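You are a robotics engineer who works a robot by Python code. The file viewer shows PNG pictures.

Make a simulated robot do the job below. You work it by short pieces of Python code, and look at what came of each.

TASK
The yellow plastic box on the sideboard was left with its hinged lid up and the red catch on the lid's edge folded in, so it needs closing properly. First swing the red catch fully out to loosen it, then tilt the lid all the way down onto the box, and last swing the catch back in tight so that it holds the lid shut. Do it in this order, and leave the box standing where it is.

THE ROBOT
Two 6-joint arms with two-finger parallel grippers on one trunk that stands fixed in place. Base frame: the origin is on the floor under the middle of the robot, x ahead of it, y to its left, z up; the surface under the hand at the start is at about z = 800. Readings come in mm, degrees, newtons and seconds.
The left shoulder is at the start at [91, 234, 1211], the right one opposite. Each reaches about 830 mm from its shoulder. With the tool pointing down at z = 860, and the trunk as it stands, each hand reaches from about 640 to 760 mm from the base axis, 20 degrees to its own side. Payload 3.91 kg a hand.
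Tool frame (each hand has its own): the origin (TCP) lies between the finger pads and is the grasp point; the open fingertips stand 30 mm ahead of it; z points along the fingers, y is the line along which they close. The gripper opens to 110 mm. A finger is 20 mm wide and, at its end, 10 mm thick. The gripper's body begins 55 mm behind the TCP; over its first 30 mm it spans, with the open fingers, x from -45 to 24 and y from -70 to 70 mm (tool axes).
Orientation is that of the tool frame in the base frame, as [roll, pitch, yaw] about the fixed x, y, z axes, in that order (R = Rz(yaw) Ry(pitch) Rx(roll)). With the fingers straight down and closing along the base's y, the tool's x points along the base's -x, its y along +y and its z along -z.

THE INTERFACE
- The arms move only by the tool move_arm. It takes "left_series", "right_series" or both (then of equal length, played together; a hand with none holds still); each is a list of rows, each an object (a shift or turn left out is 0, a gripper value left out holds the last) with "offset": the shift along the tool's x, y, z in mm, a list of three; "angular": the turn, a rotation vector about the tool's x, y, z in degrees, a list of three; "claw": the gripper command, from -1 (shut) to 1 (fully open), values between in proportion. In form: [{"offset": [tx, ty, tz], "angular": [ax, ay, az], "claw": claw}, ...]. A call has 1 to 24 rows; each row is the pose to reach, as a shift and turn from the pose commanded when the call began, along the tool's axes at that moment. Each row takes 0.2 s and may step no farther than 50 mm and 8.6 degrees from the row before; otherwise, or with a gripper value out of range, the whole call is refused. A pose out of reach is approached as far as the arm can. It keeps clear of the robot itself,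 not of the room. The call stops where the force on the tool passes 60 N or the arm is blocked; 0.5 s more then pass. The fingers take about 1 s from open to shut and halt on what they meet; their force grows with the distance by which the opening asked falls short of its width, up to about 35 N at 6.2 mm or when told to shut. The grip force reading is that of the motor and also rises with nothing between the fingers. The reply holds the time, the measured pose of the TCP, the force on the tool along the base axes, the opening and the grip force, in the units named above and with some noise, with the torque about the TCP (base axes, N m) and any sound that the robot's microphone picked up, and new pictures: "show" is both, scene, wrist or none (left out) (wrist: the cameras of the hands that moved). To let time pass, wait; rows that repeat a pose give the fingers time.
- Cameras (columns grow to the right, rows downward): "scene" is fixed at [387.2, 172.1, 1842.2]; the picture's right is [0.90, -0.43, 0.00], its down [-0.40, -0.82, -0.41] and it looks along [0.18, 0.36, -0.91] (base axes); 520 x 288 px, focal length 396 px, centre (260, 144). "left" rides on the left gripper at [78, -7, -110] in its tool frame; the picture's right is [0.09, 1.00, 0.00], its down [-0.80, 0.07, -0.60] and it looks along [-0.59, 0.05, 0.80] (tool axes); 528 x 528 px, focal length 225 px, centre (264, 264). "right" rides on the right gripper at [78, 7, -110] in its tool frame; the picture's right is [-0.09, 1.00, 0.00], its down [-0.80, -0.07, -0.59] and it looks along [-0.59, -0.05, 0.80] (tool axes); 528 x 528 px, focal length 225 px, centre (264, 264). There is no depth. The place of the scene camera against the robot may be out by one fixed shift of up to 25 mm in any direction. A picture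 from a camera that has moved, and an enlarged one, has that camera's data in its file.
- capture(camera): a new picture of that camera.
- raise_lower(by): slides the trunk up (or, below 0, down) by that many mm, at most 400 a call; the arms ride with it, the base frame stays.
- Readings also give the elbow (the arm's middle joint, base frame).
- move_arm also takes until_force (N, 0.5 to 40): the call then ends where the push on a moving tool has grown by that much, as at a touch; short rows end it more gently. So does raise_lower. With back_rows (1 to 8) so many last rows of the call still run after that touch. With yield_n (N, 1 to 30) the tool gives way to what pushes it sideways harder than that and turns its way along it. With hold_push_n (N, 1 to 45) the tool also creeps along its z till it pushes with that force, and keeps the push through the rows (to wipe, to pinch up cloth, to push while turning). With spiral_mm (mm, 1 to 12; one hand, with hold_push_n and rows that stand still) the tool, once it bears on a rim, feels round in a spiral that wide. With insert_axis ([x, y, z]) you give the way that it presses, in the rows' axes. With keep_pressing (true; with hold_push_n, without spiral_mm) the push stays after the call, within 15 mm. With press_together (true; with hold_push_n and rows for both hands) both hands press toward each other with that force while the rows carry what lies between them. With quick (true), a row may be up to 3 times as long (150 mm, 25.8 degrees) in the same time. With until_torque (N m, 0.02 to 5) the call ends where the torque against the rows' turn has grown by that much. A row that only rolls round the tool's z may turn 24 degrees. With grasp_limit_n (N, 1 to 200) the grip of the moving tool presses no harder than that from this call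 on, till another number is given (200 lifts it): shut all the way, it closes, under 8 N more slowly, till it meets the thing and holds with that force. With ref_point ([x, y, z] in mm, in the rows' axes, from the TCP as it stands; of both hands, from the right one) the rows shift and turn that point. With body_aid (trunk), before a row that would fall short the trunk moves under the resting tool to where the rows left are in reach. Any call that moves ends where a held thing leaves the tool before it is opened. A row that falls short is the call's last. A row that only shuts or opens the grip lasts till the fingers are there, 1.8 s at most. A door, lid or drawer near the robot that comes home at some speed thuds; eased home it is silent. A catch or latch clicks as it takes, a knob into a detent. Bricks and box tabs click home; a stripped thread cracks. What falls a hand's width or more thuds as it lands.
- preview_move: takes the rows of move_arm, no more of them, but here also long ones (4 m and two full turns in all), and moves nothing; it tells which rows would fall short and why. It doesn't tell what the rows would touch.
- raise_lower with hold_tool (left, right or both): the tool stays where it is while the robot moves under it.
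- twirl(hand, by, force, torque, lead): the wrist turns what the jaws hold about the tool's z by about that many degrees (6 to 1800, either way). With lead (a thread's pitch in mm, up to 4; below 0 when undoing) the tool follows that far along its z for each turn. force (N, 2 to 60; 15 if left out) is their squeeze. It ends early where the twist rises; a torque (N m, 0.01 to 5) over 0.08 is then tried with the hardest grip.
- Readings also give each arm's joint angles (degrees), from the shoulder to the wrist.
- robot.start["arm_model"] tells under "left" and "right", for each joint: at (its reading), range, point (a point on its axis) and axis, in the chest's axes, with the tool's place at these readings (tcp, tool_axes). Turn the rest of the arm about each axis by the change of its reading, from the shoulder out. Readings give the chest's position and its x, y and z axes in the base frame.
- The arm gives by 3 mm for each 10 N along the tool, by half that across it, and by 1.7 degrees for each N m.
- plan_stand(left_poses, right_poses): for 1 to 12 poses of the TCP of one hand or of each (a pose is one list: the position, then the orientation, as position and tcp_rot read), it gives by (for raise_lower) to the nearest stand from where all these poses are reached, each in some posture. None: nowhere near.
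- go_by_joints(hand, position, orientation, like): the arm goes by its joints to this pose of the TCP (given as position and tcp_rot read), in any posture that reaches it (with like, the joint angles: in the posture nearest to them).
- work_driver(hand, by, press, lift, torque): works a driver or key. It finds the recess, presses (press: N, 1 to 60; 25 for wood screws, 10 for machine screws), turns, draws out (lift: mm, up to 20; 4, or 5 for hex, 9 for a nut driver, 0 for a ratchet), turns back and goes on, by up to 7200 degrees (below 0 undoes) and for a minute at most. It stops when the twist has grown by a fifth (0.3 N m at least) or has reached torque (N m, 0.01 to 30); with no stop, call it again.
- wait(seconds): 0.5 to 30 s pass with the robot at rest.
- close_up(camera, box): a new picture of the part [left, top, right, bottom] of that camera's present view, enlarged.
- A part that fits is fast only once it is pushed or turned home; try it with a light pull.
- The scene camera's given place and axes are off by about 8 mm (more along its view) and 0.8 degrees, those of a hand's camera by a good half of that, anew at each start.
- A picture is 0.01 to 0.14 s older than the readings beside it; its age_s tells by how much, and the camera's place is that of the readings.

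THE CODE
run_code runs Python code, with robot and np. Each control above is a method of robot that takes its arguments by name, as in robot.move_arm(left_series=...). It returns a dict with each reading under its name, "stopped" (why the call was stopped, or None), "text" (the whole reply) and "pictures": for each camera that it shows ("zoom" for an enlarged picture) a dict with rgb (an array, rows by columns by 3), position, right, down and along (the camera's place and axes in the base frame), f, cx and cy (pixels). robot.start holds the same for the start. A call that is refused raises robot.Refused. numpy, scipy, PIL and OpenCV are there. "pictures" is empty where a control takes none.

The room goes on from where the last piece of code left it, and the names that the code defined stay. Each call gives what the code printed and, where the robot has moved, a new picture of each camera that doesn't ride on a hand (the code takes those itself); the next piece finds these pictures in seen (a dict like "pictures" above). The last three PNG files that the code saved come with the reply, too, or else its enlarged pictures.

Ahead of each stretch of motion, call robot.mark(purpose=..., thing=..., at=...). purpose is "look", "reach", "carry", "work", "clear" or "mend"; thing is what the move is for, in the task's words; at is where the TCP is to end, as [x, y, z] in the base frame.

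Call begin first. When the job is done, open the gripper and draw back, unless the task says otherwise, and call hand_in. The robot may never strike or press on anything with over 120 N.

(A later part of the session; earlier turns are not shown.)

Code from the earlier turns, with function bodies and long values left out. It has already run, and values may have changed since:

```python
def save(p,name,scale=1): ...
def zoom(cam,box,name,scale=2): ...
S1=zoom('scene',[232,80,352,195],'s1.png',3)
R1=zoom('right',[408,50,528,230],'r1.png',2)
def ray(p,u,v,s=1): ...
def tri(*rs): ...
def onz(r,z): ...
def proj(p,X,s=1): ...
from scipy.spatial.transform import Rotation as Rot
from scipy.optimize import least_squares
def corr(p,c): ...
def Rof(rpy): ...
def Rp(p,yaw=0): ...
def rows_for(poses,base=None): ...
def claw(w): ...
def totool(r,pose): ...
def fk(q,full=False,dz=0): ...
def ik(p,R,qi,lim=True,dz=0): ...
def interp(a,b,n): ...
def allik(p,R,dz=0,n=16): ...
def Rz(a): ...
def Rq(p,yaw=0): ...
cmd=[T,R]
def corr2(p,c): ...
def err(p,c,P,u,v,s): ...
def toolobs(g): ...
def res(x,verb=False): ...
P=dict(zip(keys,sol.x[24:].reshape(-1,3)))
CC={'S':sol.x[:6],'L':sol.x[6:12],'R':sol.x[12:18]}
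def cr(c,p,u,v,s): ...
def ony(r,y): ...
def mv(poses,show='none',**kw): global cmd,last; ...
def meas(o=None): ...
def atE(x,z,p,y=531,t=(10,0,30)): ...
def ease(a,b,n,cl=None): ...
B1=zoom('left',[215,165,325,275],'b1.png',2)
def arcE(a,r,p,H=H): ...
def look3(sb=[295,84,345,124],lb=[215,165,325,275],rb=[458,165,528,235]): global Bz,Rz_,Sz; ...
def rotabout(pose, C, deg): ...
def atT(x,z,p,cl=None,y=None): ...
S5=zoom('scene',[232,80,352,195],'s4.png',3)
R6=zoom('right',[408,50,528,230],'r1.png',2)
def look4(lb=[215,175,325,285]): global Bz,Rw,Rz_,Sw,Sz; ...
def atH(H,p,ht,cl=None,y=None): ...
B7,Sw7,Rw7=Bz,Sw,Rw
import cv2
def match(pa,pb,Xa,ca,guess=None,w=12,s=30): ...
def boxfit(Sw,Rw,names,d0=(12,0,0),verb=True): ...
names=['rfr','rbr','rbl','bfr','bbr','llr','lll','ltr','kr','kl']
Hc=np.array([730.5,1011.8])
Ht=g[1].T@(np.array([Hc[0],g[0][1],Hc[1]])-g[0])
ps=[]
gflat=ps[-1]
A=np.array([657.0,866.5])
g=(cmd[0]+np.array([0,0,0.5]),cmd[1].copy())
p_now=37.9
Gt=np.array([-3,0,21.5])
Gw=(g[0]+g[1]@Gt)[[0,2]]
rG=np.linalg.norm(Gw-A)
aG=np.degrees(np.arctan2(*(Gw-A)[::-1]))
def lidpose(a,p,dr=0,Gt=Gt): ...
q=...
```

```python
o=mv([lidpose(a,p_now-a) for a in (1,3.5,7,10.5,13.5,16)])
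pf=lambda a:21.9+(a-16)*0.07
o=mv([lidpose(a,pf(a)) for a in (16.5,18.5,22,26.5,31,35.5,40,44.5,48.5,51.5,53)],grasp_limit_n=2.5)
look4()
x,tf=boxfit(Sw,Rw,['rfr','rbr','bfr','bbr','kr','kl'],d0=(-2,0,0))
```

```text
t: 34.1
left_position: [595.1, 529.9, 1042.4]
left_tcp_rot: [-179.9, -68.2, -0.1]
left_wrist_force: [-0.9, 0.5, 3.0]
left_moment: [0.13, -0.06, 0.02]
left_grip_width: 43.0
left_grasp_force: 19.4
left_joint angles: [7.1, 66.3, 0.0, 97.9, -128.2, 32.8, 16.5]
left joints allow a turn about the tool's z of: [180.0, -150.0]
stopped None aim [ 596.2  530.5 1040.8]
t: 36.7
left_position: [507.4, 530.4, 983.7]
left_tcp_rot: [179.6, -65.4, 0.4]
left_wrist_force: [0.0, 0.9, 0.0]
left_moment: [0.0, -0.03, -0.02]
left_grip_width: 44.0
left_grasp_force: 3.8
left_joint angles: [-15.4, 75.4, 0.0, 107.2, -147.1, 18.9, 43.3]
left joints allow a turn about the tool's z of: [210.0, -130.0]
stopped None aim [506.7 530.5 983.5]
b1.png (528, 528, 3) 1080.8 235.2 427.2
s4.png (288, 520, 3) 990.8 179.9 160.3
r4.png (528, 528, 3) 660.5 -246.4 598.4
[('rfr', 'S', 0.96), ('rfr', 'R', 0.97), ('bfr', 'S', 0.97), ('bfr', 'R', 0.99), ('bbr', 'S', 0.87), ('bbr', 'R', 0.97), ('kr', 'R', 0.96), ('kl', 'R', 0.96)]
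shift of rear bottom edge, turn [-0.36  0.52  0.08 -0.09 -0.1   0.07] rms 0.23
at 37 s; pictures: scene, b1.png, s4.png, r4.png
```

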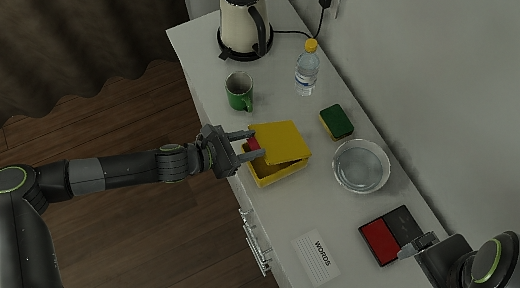

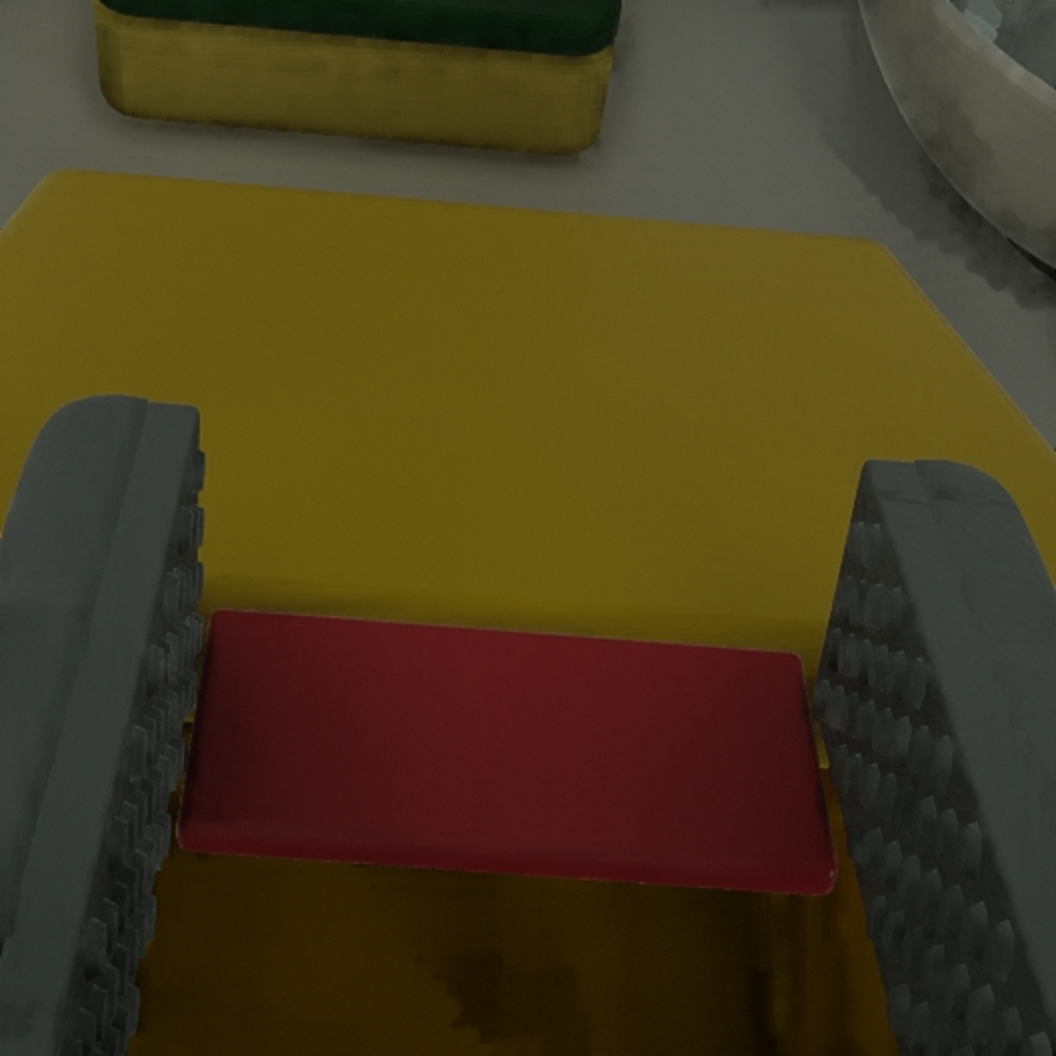

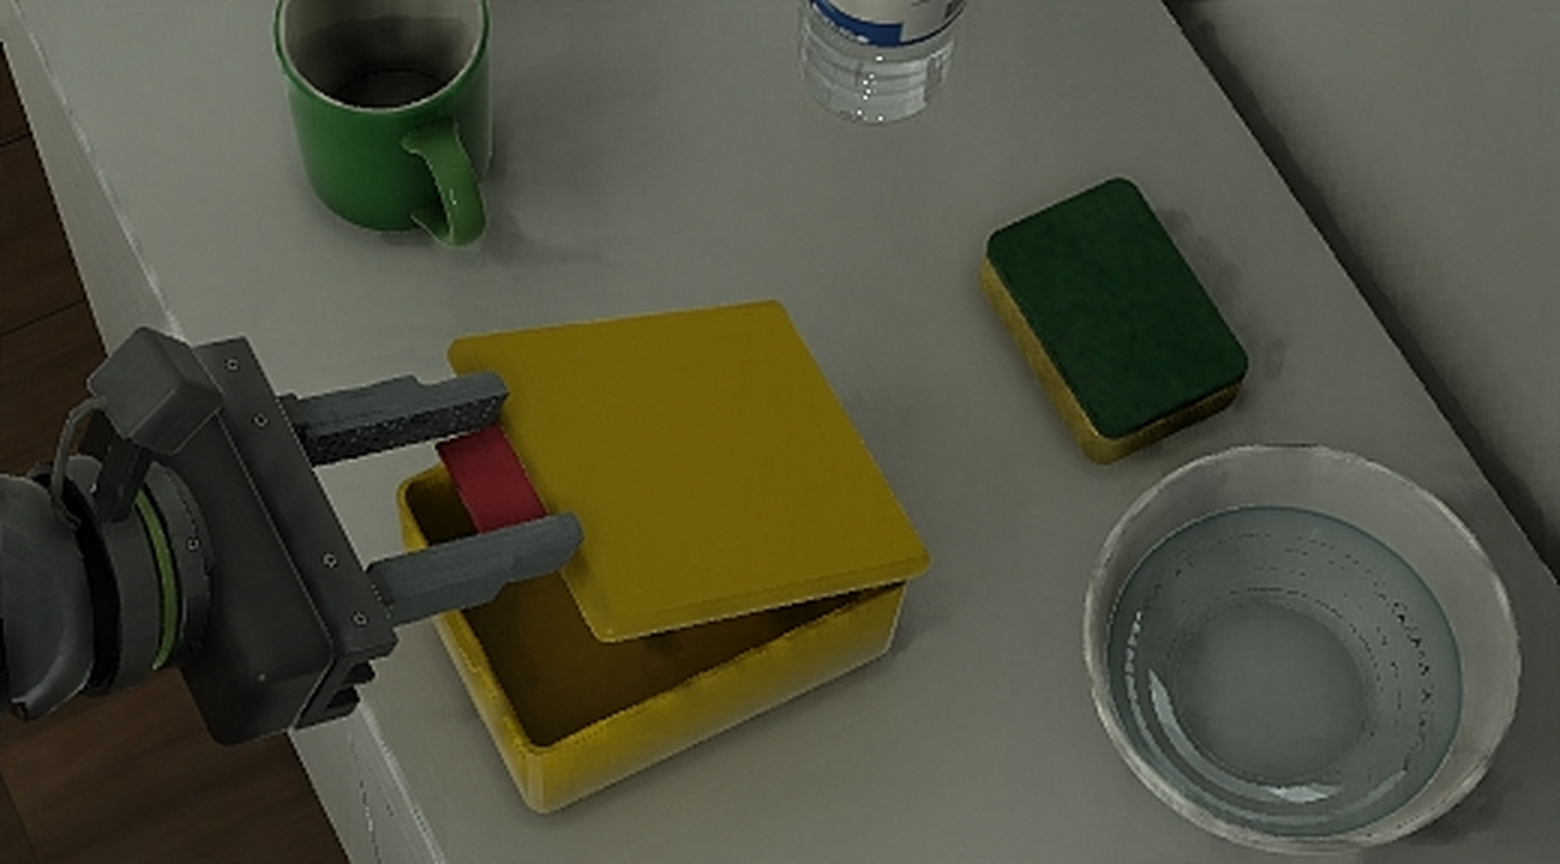

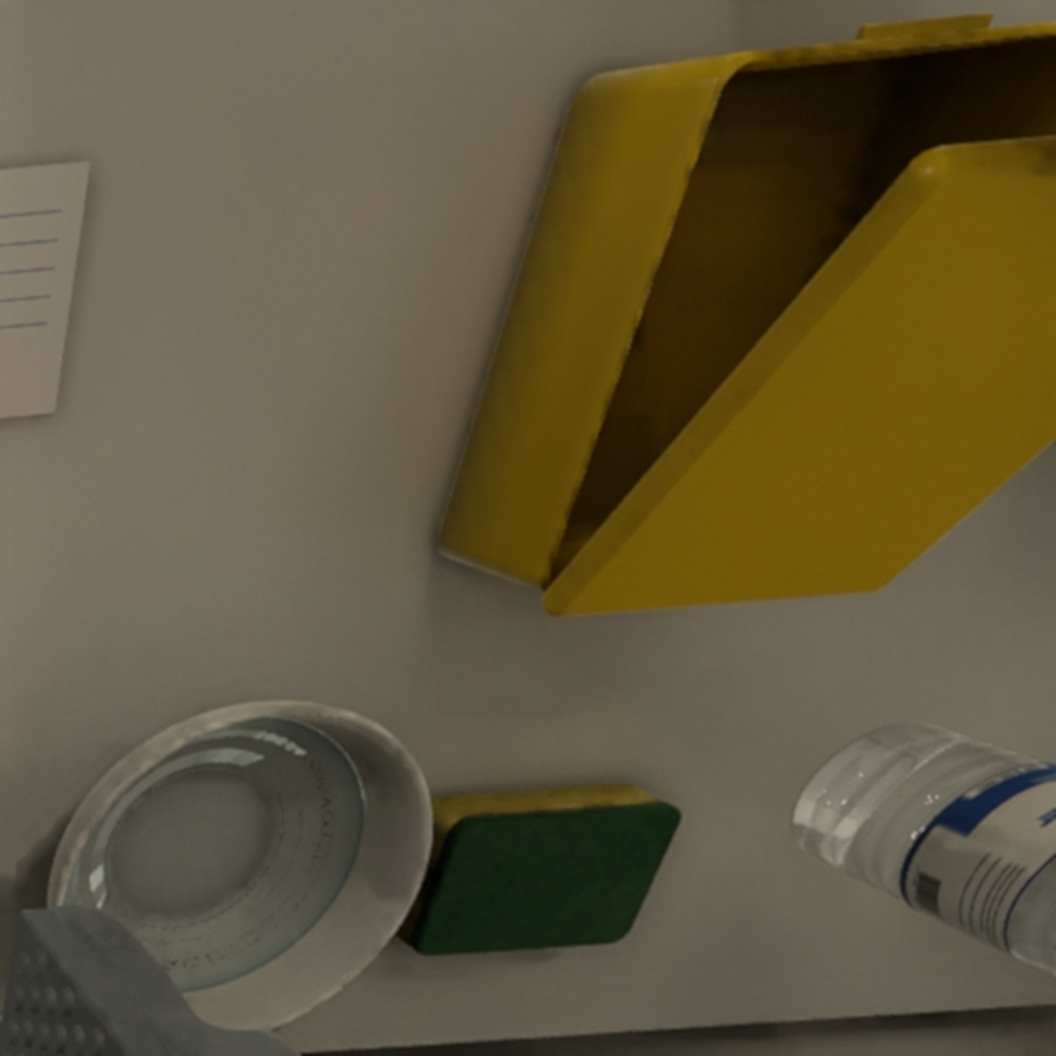

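```python
A=np.array([658.3,866.5]); g=(cmd[0].copy(),cmd[1].copy())
Gt=np.array([-8.5,0,26]); Gw=(g[0]+g[1]@Gt)[[0,2]]; rG=np.linalg.norm(Gw-A); aG=np.degrees(np.arctan2(*(Gw-A)[::-1])); print(Gw,rG,aG)
o=mv([lidpose(a,24.5,Gt=Gt) for a in (1,3.5,7.5,12,16.5,20.5,24,27,29,30.3)])
if not o['stopped']:
    o=mv([lidpose(a,24.5,Gt=Gt) for a in (31.3,32.3,33.1,33.8,34.4,35,35.5,36)],until_force=2.5)
def look5():
    global Bz,Sz,Rz_,Sw,Rw
    Sw=robot.close_up(camera='scene',box=[232,80,352,195])['pictures']['zoom']
    Rw=robot.close_up(camera='right',box=[408,45,528,225])['pictures']['zoom']
    Bz=zoom('left',[215,185,325,295],'b1.png',2); Sz=zoom('scene',[230,130,320,192],'s4.png',3); Rz_=zoom('right',[448,30,528,110],'r4.png',2)
look5()
```

```text
[526.85010191 964.95326281] 164.2319112321797 143.16754621362824
t: 39.5
left_position: [476.0, 530.3, 903.9]
left_tcp_rot: [179.6, -65.2, 0.4]
left_wrist_force: [-1.0, 0.1, 0.0]
left_moment: [-0.04, -0.06, 0.03]
left_grip_width: 43.9
left_grasp_force: 2.4
left_joint angles: [-19.0, 63.1, 0.0, 103.1, -147.3, 14.0, 30.2]
left joints allow a turn about the tool's z of: [200.0, -140.0]
stopped None aim [475.  530.5 903.7]
t: 40.7
left_position: [474.6, 529.8, 900.5]
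left_tcp_rot: [179.7, -65.2, 0.3]
left_wrist_force: [0.5, -0.5, 0.7]
left_moment: [0.0, 0.0, 0.02]
left_grip_width: 43.9
left_grasp_force: 3.6
left_joint angles: [-18.9, 62.3, 0.0, 102.6, -146.2, 13.8, 28.3]
left joints allow a turn about the tool's z of: [200.0, -140.0]
stopped in row 3 (left hand): the force on the tool changed by as much as was asked; the commanded pose now lies on the row's line, as far along as the tool got
stopped stopped in row 3 (left hand): the force on the tool changed by as much as was asked; the commanded pose now lies on the row's line, as far along as the tool got aim [474.  530.5 887.4]
b1.png (528, 528, 3) 1080.8 235.2 379.2
s4.png (288, 520, 3) 1837.8 190.3 65.0
r4.png (528, 528, 3) 1486.1 -1214.4 1544.4
at 41 s; pictures: scene, b1.png, s4.png, r4.png
```

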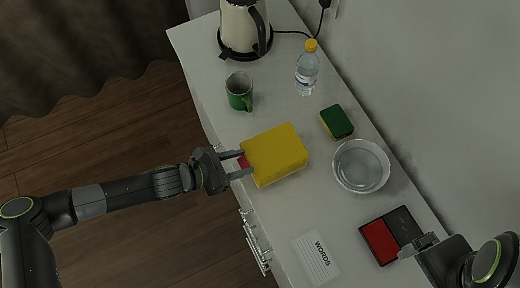

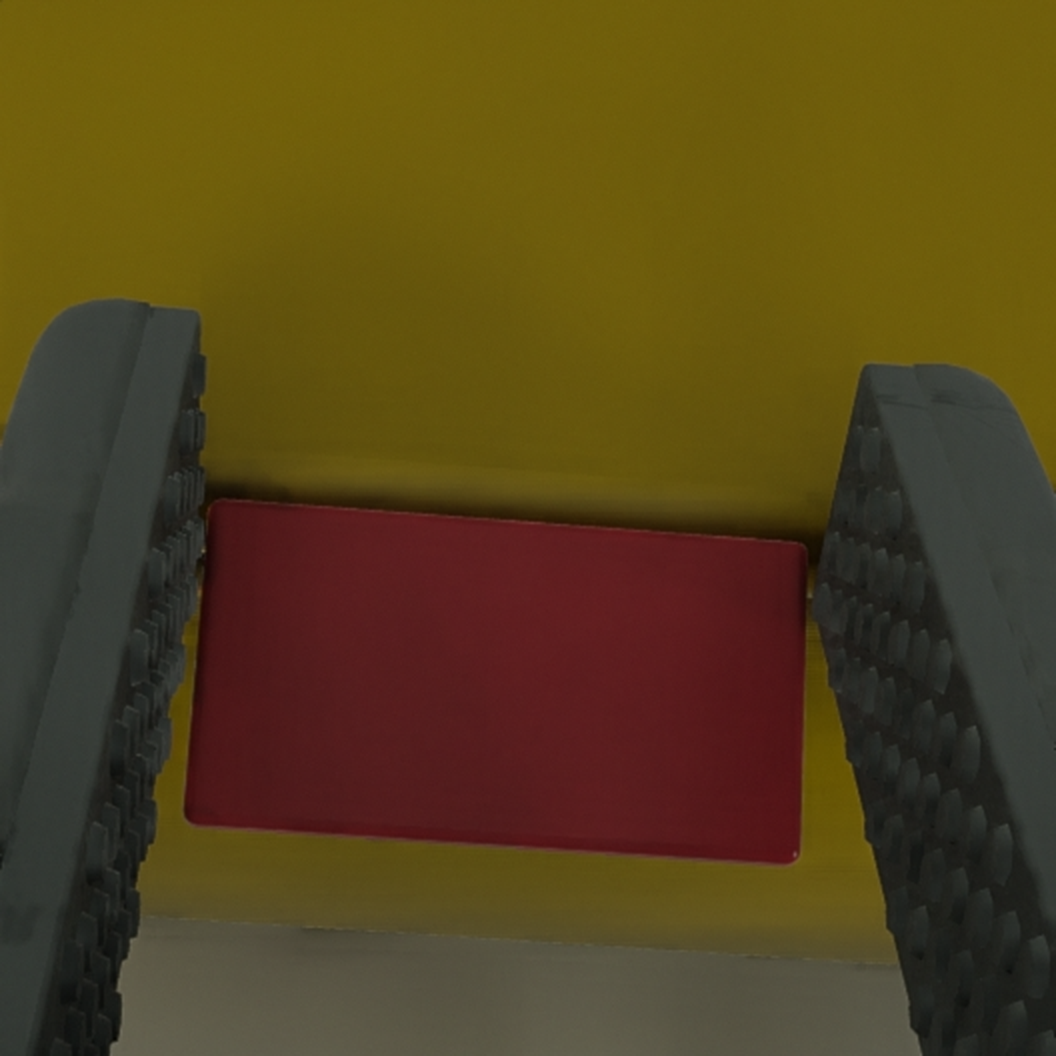

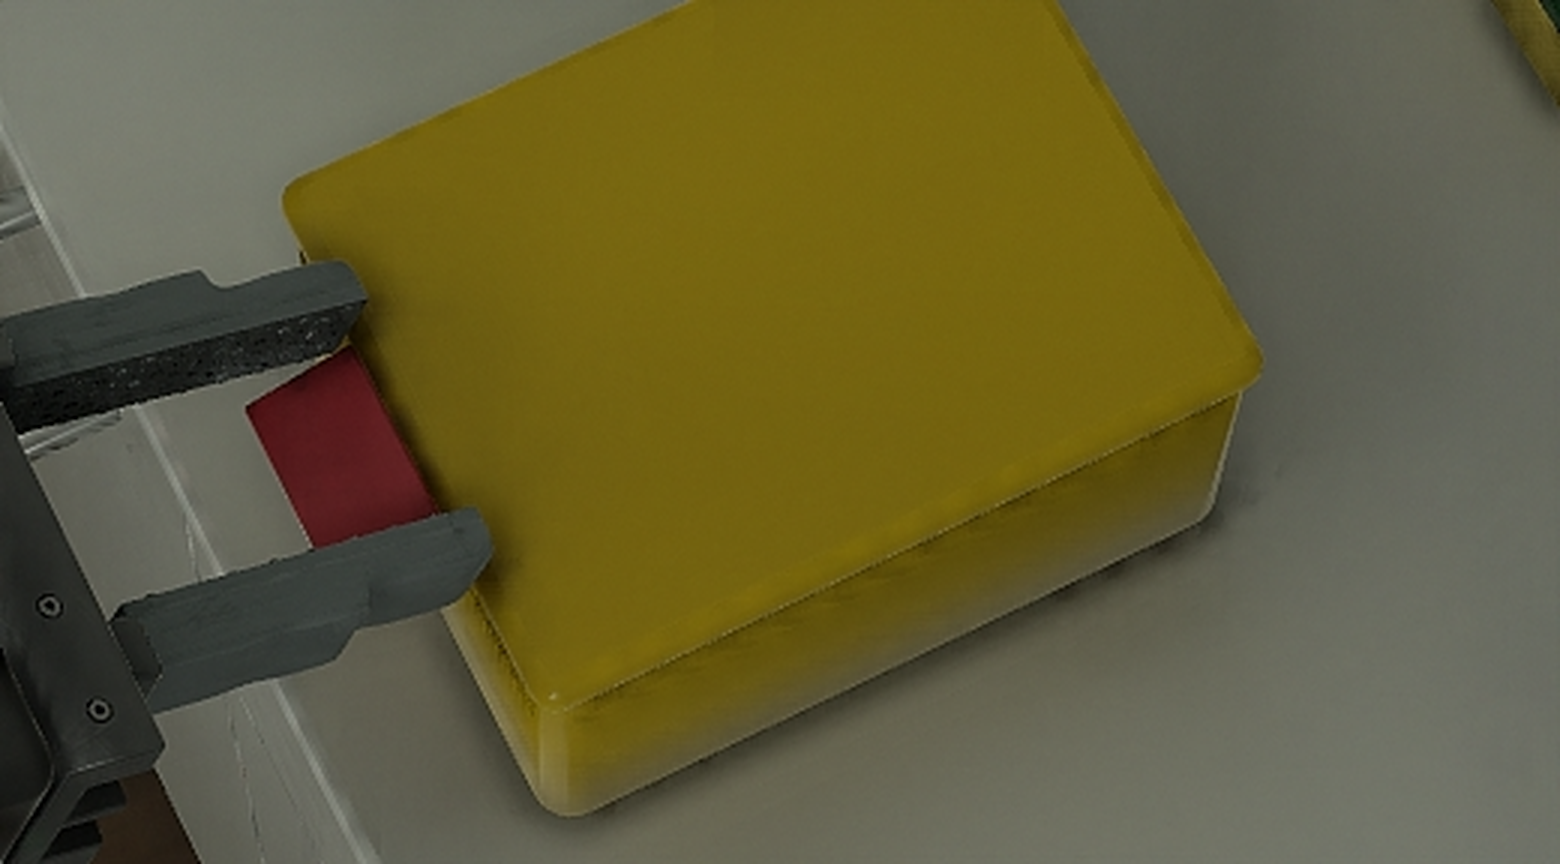

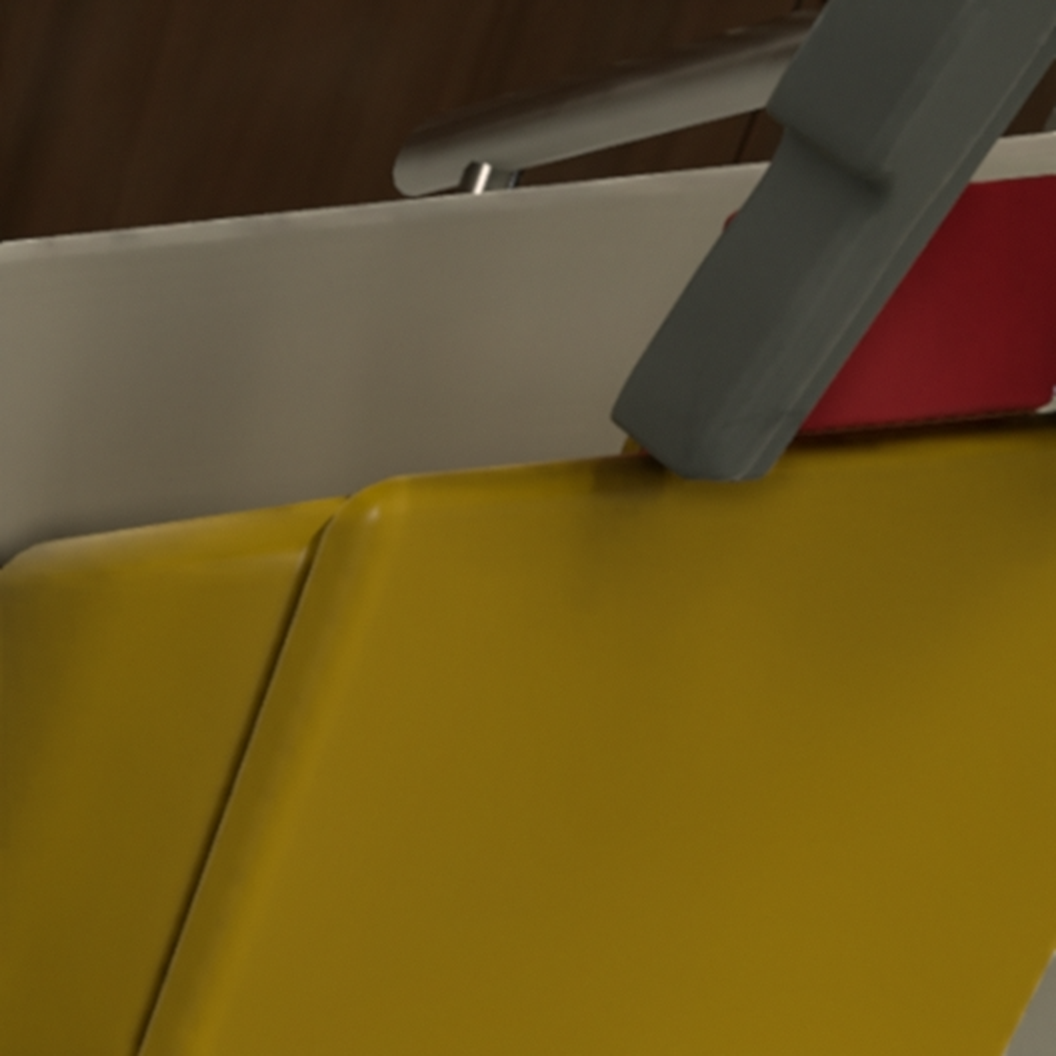

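```python
pose8=meas(); B8,S8,R8=Bz,Sz,Rz_
print('glint',tri(cr('S',Sz,553,697,3),cr('R',Rz_,371,514,2)))
print('root left',tri(cr('L',Bz,209,497,2),cr('S',Sz,352,345,3),cr('R',Rz_,1052,407,2)))
print('free left',tri(cr('L',Bz,183,824,2),cr('S',Sz,245,408,3)))
print('free right',tri(cr('L',Bz,800,865,2),cr('R',Rz_,727,214,2)))
fl=tri(cr('L',Bz,199,310,2),cr('S',Sz,369,299,3)); fr=tri(cr('L',Bz,863,363,2),cr('S',Sz,474,507,3),cr('R',Rz_,765,476,2))
for n,x in (('fl',fl),('fr',fr)): print(n,x,'tool',(pose8[1].T@(x[0]-pose8[0])).round(1))
def bywidth(p,a,b,w=44.6):
    q=corr2(p,CC['L']); o,d1=ray(q,*a,2); _,d2=ray(q,*b,2)
    f=lambda x: (o+d1*x[0])-(o+d2*x[1])-np.array([0,w,0])
    s=least_squares(f,[150,150]); return ((o+d1*s.x[0]+o+d2*s.x[1])/2).round(1),s.fun.round(1)
print('root',bywidth(Bz,(209,497),(808,542)),'free',bywidth(Bz,(183,824),(800,865)))
print('check at start: root',bywidth(B1,(255,46),(893,101)))
x,tf=boxfit(Sw,Rw,['bfr','bbr'],d0=(0,0,0))
save(Rw,'r4.png',2)
Z=zoom('left',[200,215,350,305],'b1.png',2)
Z2=zoom('scene',[252,155,316,191],'s4.png',3)
```

```text
glint (array([504.6, 472.6, 874.6]), [0.5, 0.5])
root left (array([501.6, 553.6, 877.5]), [3.2, 2.2, 1.1])
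free left (array([478.5, 554. , 870. ]), [2.2, 2.2])
free right (array([479.5, 508.7, 869.2]), [1.3, 1.3])
fl (array([505.4, 554.2, 896. ]), [2.5, 2.5]) tool [  8.9 -24.4  29.8]
fr (array([506.2, 507.6, 894. ]), [2.8, 2.1, 0.8]) tool [ 7.3 22.2 31.4]
root (array([500.8, 533.2, 882.7]), array([-0.1, -0. , -0.1])) free (array([477.6, 533. , 875.2]), array([-0.2, -0. , -0.1]))
check at start: root (array([ 719. ,  531.5, 1016.8]), array([-0.1, -0. , -0.1]))
[('bfr', 'S', 0.92), ('bfr', 'R', 0.98), ('bbr', 'S', 0.86), ('bbr', 'R', 0.95)]
shift of rear bottom edge, turn [-1.82  1.11 -1.17  0.78 -0.27  0.02] rms 0.13
b1.png (528, 528, 3) 792.6 225.3 278.1
s4.png (288, 520, 3) 3165.1 68.0 -88.0
at 41 s; pictures: r4.png, b1.png, s4.png
```

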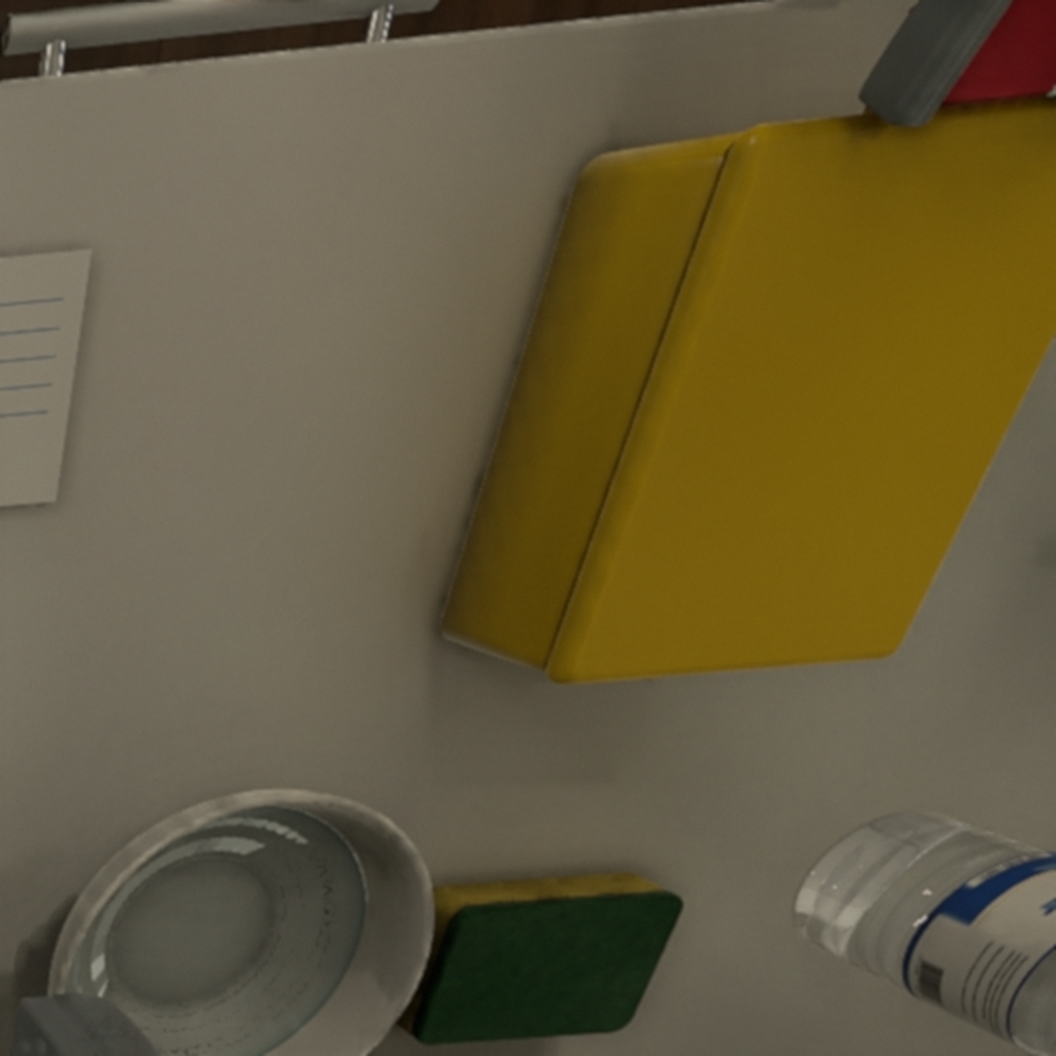

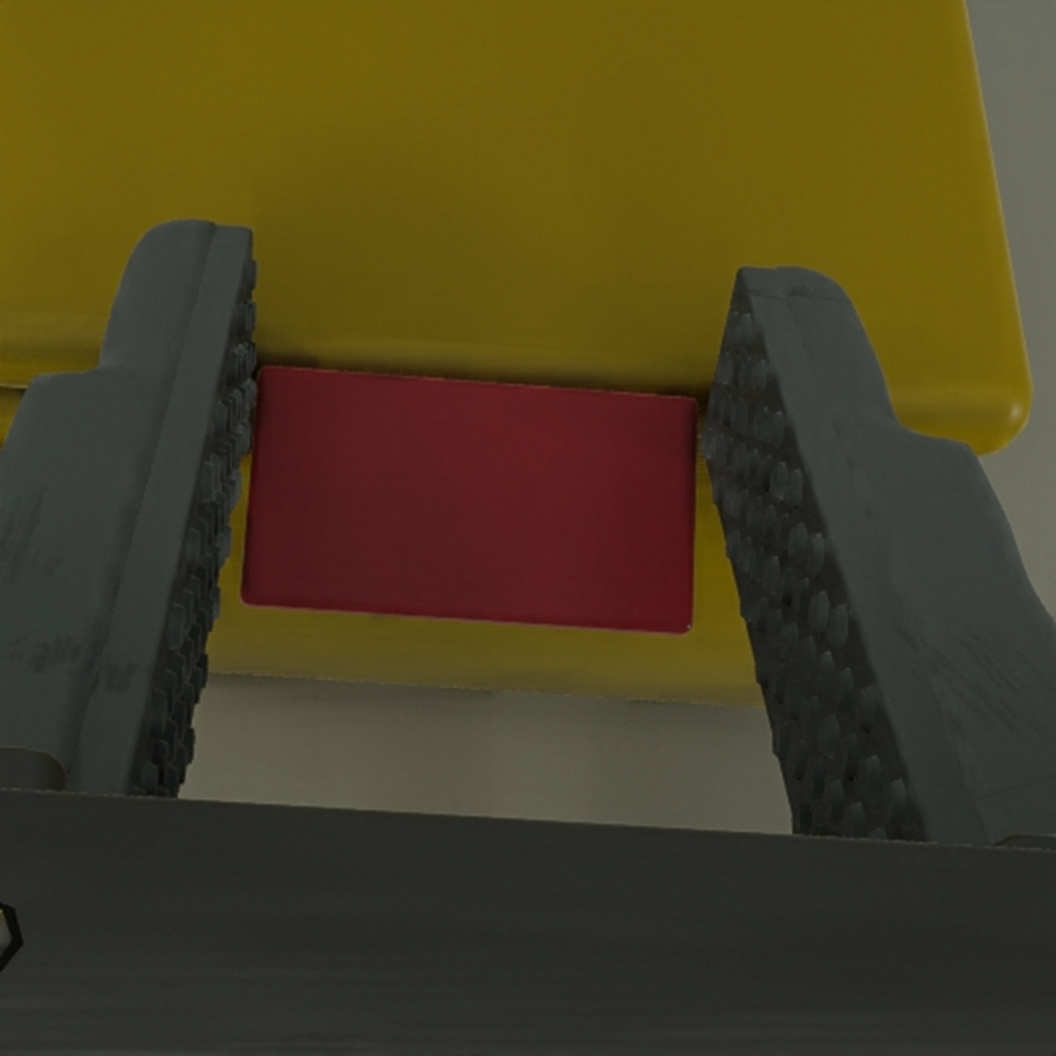

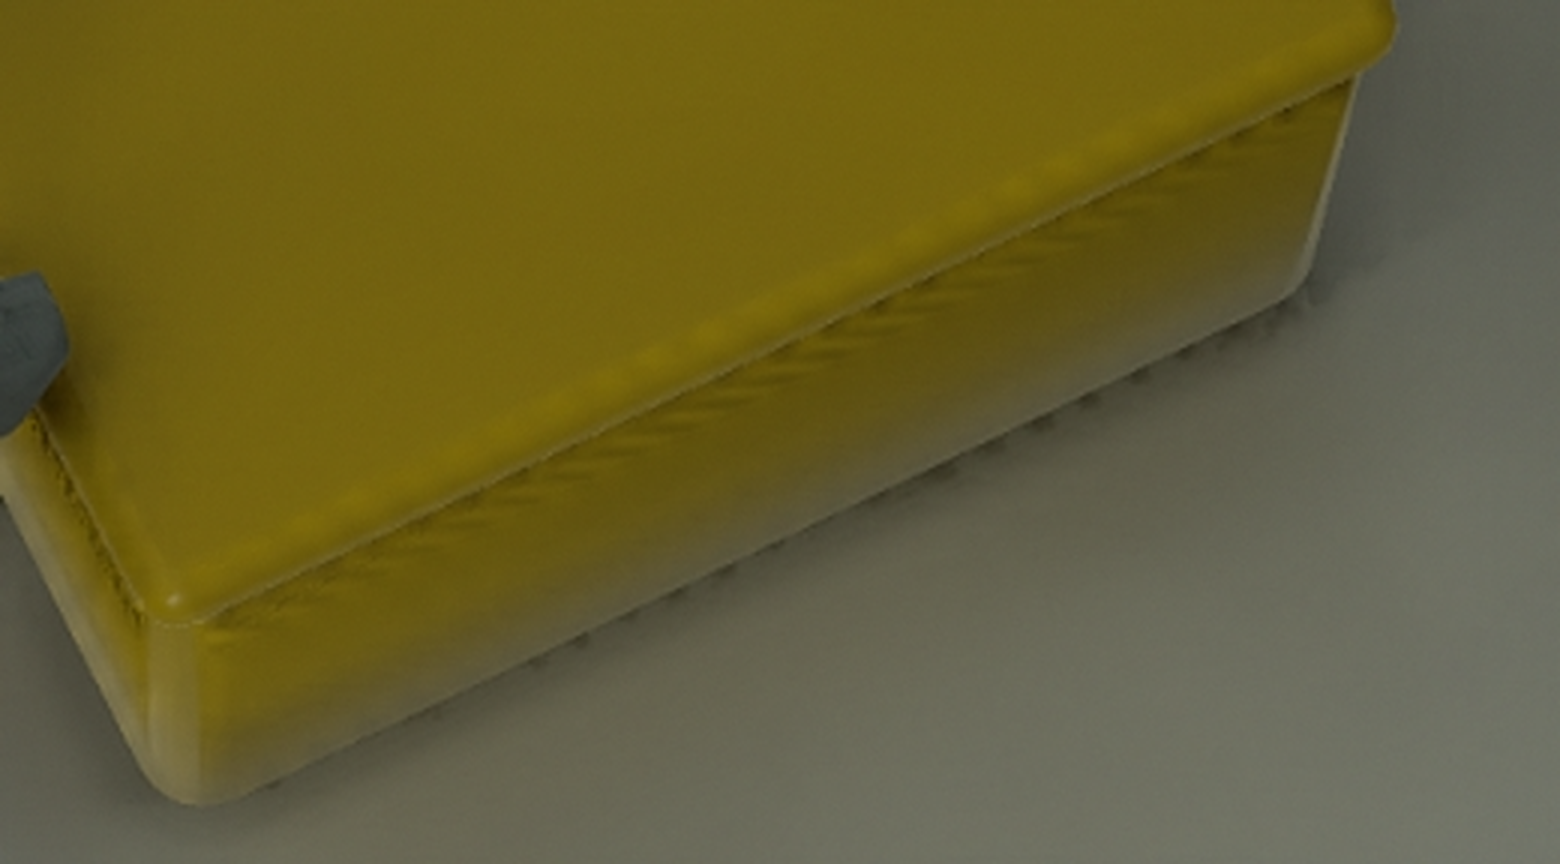

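```python
H=np.array([500.7,876.0]); Y=530.7
cmd=[np.array([474.5,530.5,900.3]),Rq(24.5)]
c=claw(56)
ps=[(cmd[0],cmd[1],c)]+[atH(H,p,ht,c) for p,ht in [(27,(-11.3,35)),(33,(-10,37)),(41,(-7.5,38)),(49,(-4.5,38.5)),(57,(-1.5,38.5)),(65,(1.7,38.5)),(73,(5,38.5)),(81,(8,38)),(87.5,(10.3,37)),(92,(11.5,35.5)),(95,(11.7,33)),(96.5,(11.4,30.3)),(97,(11,28.7))]]
print(robot.preview_move(left_series=rows_for(ps+[atH(H,p,(11,28.7)) for p in (80,60,40,30,24,20,17)]))['text'])
q=np.array(last['left_joint angles'])
for a in ps[2::2]+[ps[-1]]+[atH(H,p,(11,28.7)) for p in (80,60,40,30,24,20,17)]:
    q,e=ik(a[0],a[1],q); print(a[0].round(),q.round(),round(e,1))
```

```text
every row is in reach
[475. 531. 905.] [ -17.   66.    0.  103. -134.   24.   21.] 0.0
[479. 531. 908.] [  -9.   68.    0.  103. -121.   46.   13.] 0.0
[483. 531. 910.] [   3.   65.    0.   97. -118.   72.    8.] 0.0
[487. 531. 912.] [  16.   58.    0.   89. -122.   96.    3.] 0.0
[490. 531. 912.] [  24.   53.    0.   80. -129.  109.   -2.] 0.0
[493. 531. 907.] [  27.   50.    0.   76. -133.  114.   -5.] 0.0
[493. 531. 906.] [  28.   50.    0.   75. -134.  114.   -5.] 0.0
[485. 531. 902.] [  14.   58.    0.   89. -123.   93.    3.] 0.0
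[477. 531. 895.] [  -2.   65.    0.   99. -119.   62.    9.] 0.0
[472. 531. 886.] [ -14.   65.    0.  102. -128.   32.   14.] 0.0
[470. 531. 881.] [ -17.   61.    0.  101. -135.   19.   16.] 0.0
[470. 531. 878.] [ -18.   58.    0.   99. -138.   12.   16.] 0.0
[470. 531. 875.] [ -18.   56.    0.   98. -140.    7.   16.] 0.0
[470. 531. 874.] [ -18.   54.    0.   96. -138.    3.   12.] 0.0
at 41 s; pictures: scene
```

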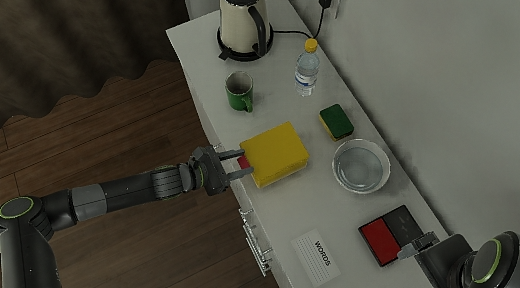

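```python
ps=[(cmd[0],cmd[1],c)]+[atH(H,p,ht,c) for p,ht in [(26.5,(-11.3,36.5)),(31,(-10.5,39)),(38,(-8.5,40.5)),(46,(-5.5,41)),(54,(-2,41)),(62,(1.7,41)),(70,(5.3,41)),(77.5,(8.7,40.5)),(84,(11,39.5)),(89,(12.2,38)),(92.2,(12.3,35.5)),(93.6,(11.9,32.5)),(94,(11.4,30)),(94,(11.2,28.9))]]
robot.mark(purpose='reach',thing='red catch',at=[float(v) for v in ps[-1][0]])
o=mv(ps)
look5()
Bz=zoom('left',[215,175,325,285],'b1.png',2)
```

```text
t: 45.3
left_position: [492.0, 530.8, 905.9]
left_tcp_rot: [180.0, 4.1, 0.2]
left_wrist_force: [-0.7, -0.4, 0.3]
left_moment: [-0.01, -0.01, -0.01]
left_grip_width: 55.6
left_grasp_force: 0.1
left_joint angles: [24.4, 51.8, 0.0, 79.5, -130.1, 110.9, -2.4]
left joints allow a turn about the tool's z of: [160.0, -170.0]
stopped None aim [491.5 530.7 905.6]
b1.png (528, 528, 3) 1080.8 235.2 379.2
s4.png (288, 520, 3) 1837.8 190.3 65.0
r4.png (528, 528, 3) 1486.1 -1214.4 1544.4
b1.png (528, 528, 3) 1080.8 235.2 427.2
at 45 s; pictures: scene, s4.png, r4.png, b1.png
```

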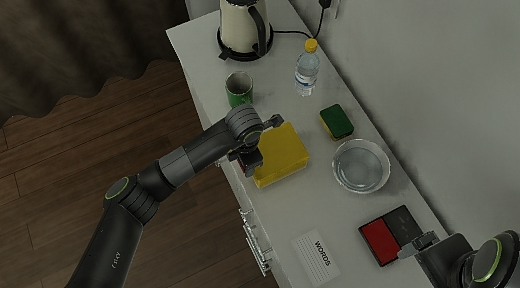

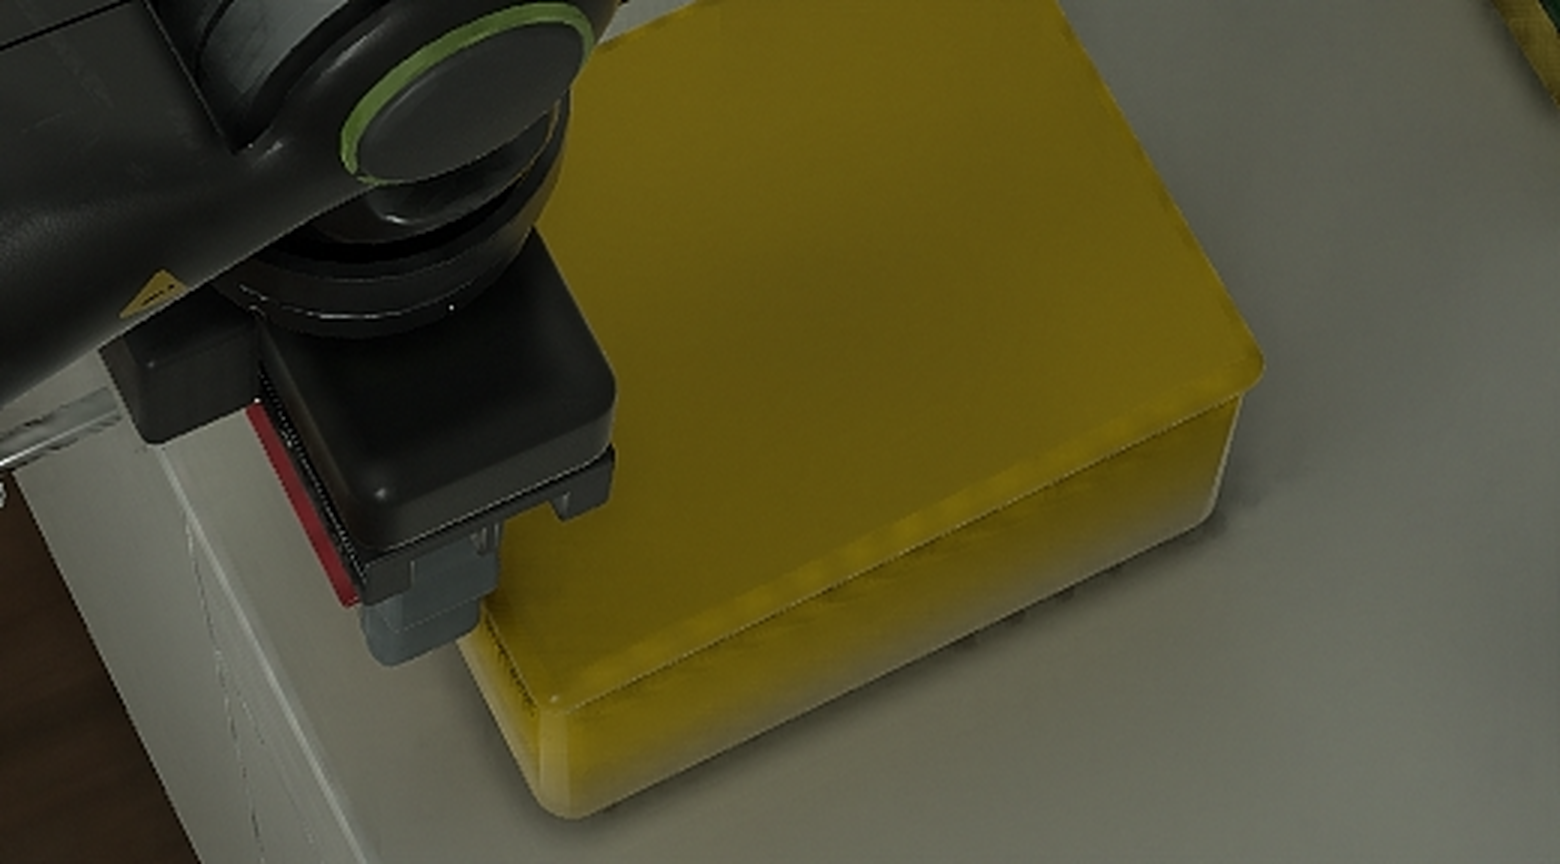

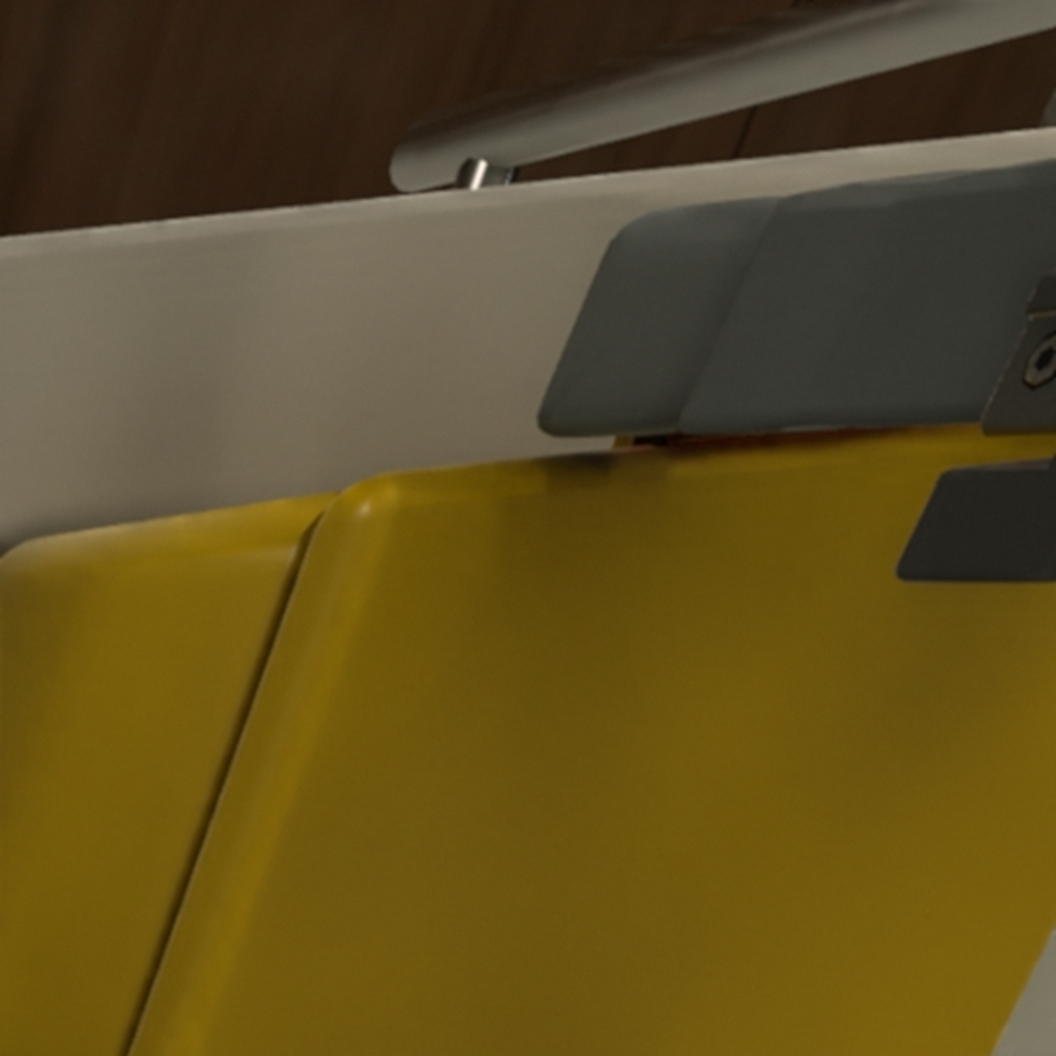

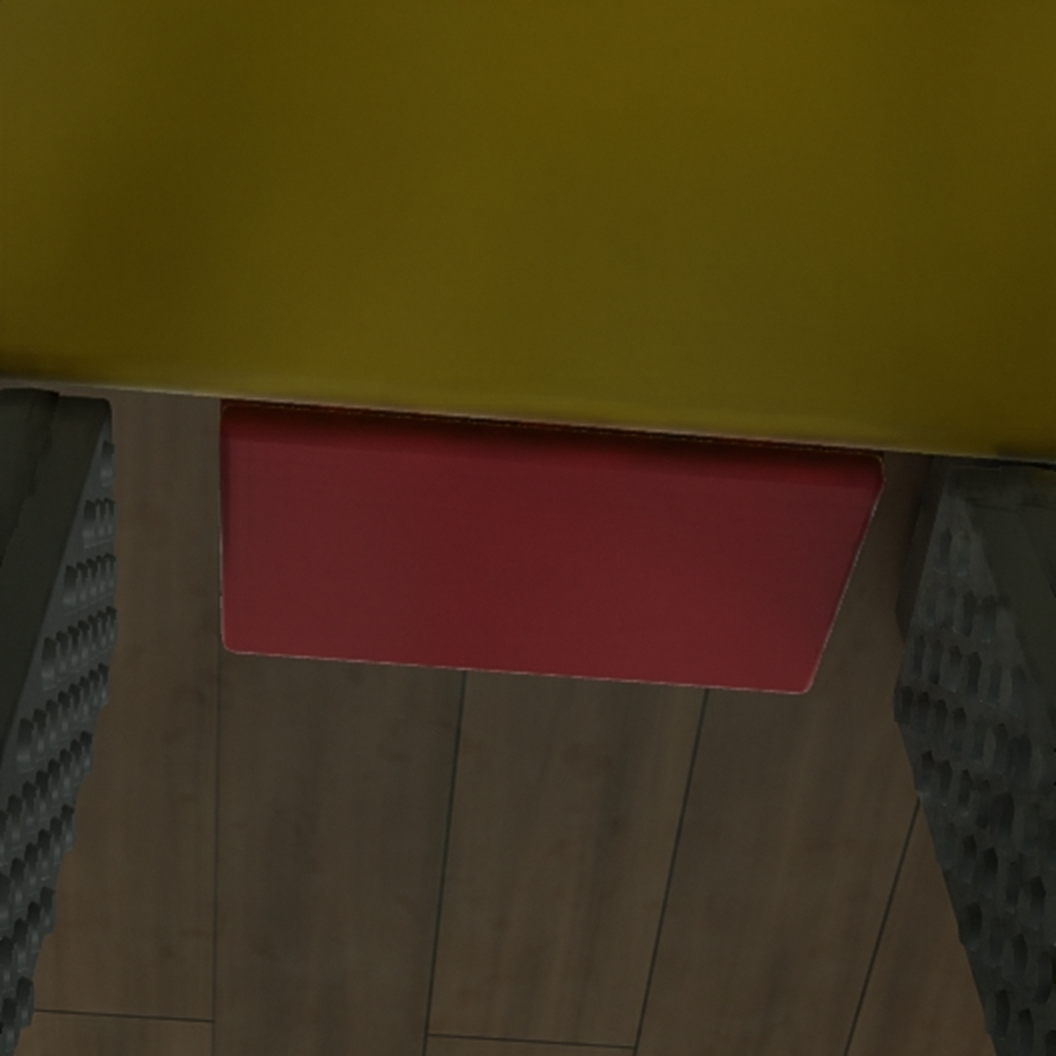

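```python
pose9=meas(); B9=Bz
r_=bywidth(Bz,(219,428),(885,480)); f_=bywidth(Bz,(223,653),(808,695)); print('root',r_,'free',f_)
print('stereo free L',tri(cr('L',B8,183,824,2),cr('L',Bz,223,653,2)),'R',tri(cr('L',B8,800,865,2),cr('L',Bz,808,695,2)))
print('stereo root L',tri(cr('L',B8,209,497,2),cr('L',Bz,219,428,2)),'R',tri(cr('L',B8,808,542,2),cr('L',Bz,885,480,2)))
for n,x in (('root',r_[0]),('free',f_[0])): print(n,(pose9[1].T@(x-pose9[0])).round(1))
print('E',(pose9[0]+pose9[1]@[10,0,30]).round(1),'fingers',bywidth(Bz,(109,399),(952,467),57.6))
```

```text
root (array([499.9, 532.9, 881.6]), array([-0.1, -0. ,  0.1])) free (array([476.9, 532.9, 874.8]), array([-0.2, -0. ,  0.1]))
stereo free L (array([477.3, 555.2, 875.6]), [0.1, 0.1]) R (array([477.5, 510.8, 875.6]), [0.0, 0.0])
stereo root L (array([500.5, 555.2, 883. ]), [0.2, 0.2]) R (array([500.7, 510.9, 883. ]), [0.0, 0.0])
root [ 9.6 -2.1 23.7]
free [-12.8  -2.2  32.1]
E [499.8 530.8 875.3] fingers (array([499.3, 534.1, 878.1]), array([-0.1, -0. ,  0. ]))
at 45 s; pictures: none, as the robot has not moved
```

```python
H=np.array([499.5,876.6])
g=(cmd[0]+[0,-0.8,0],cmd[1].copy())
robot.mark(purpose='work',thing='red catch',at=[float(v) for v in rotabout(g,H,-74)[0]])
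o=mv([(g[0],g[1],-1)],grasp_limit_n=30)
Bg=robot.close_up(camera='left',box=[215,175,325,285])['pictures']['zoom']
def inpose(a,dz=-1.3,dx=0):
    q=rotabout(g,H,-a); return (q[0]+np.array([dx,0,dz]),q[1])
o=mv([inpose(a,-1.3*min(1,a/5)) for a in (1.5,5,10,15,20,25,30,35,40,44,47,49,50)])
look5()
Bz=zoom('left',[215,175,325,285],'b1.png',2)
```

```text
t: 46.8
left_position: [491.8, 530.1, 905.8]
left_tcp_rot: [179.8, 4.2, -0.1]
left_wrist_force: [0.4, 0.5, 1.6]
left_moment: [0.05, 0.02, 0.04]
left_grip_width: 42.8
left_grasp_force: 27.4
left_joint angles: [24.5, 51.7, 0.0, 79.6, -130.1, 111.2, -2.3]
left joints allow a turn about the tool's z of: [170.0, -170.0]
stopped None aim [491.5 529.9 905.6]
t: 49.6
left_position: [472.6, 529.8, 888.0]
left_tcp_rot: [179.6, -45.7, -0.1]
left_wrist_force: [-0.1, 0.9, -1.0]
left_moment: [0.09, 0.04, 0.04]
left_grip_width: 42.8
left_grasp_force: 27.4
left_joint angles: [-13.0, 66.0, 0.0, 103.2, -126.0, 37.8, 14.2]
left joints allow a turn about the tool's z of: [180.0, -160.0]
stopped None aim [472.2 529.9 887.9]
b1.png (528, 528, 3) 1080.8 235.2 379.2
s4.png (288, 520, 3) 1837.8 190.3 65.0
r4.png (528, 528, 3) 1486.1 -1214.4 1544.4
b1.png (528, 528, 3) 1080.8 235.2 427.2
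at 50 s; pictures: scene, s4.png, r4.png, b1.png
```

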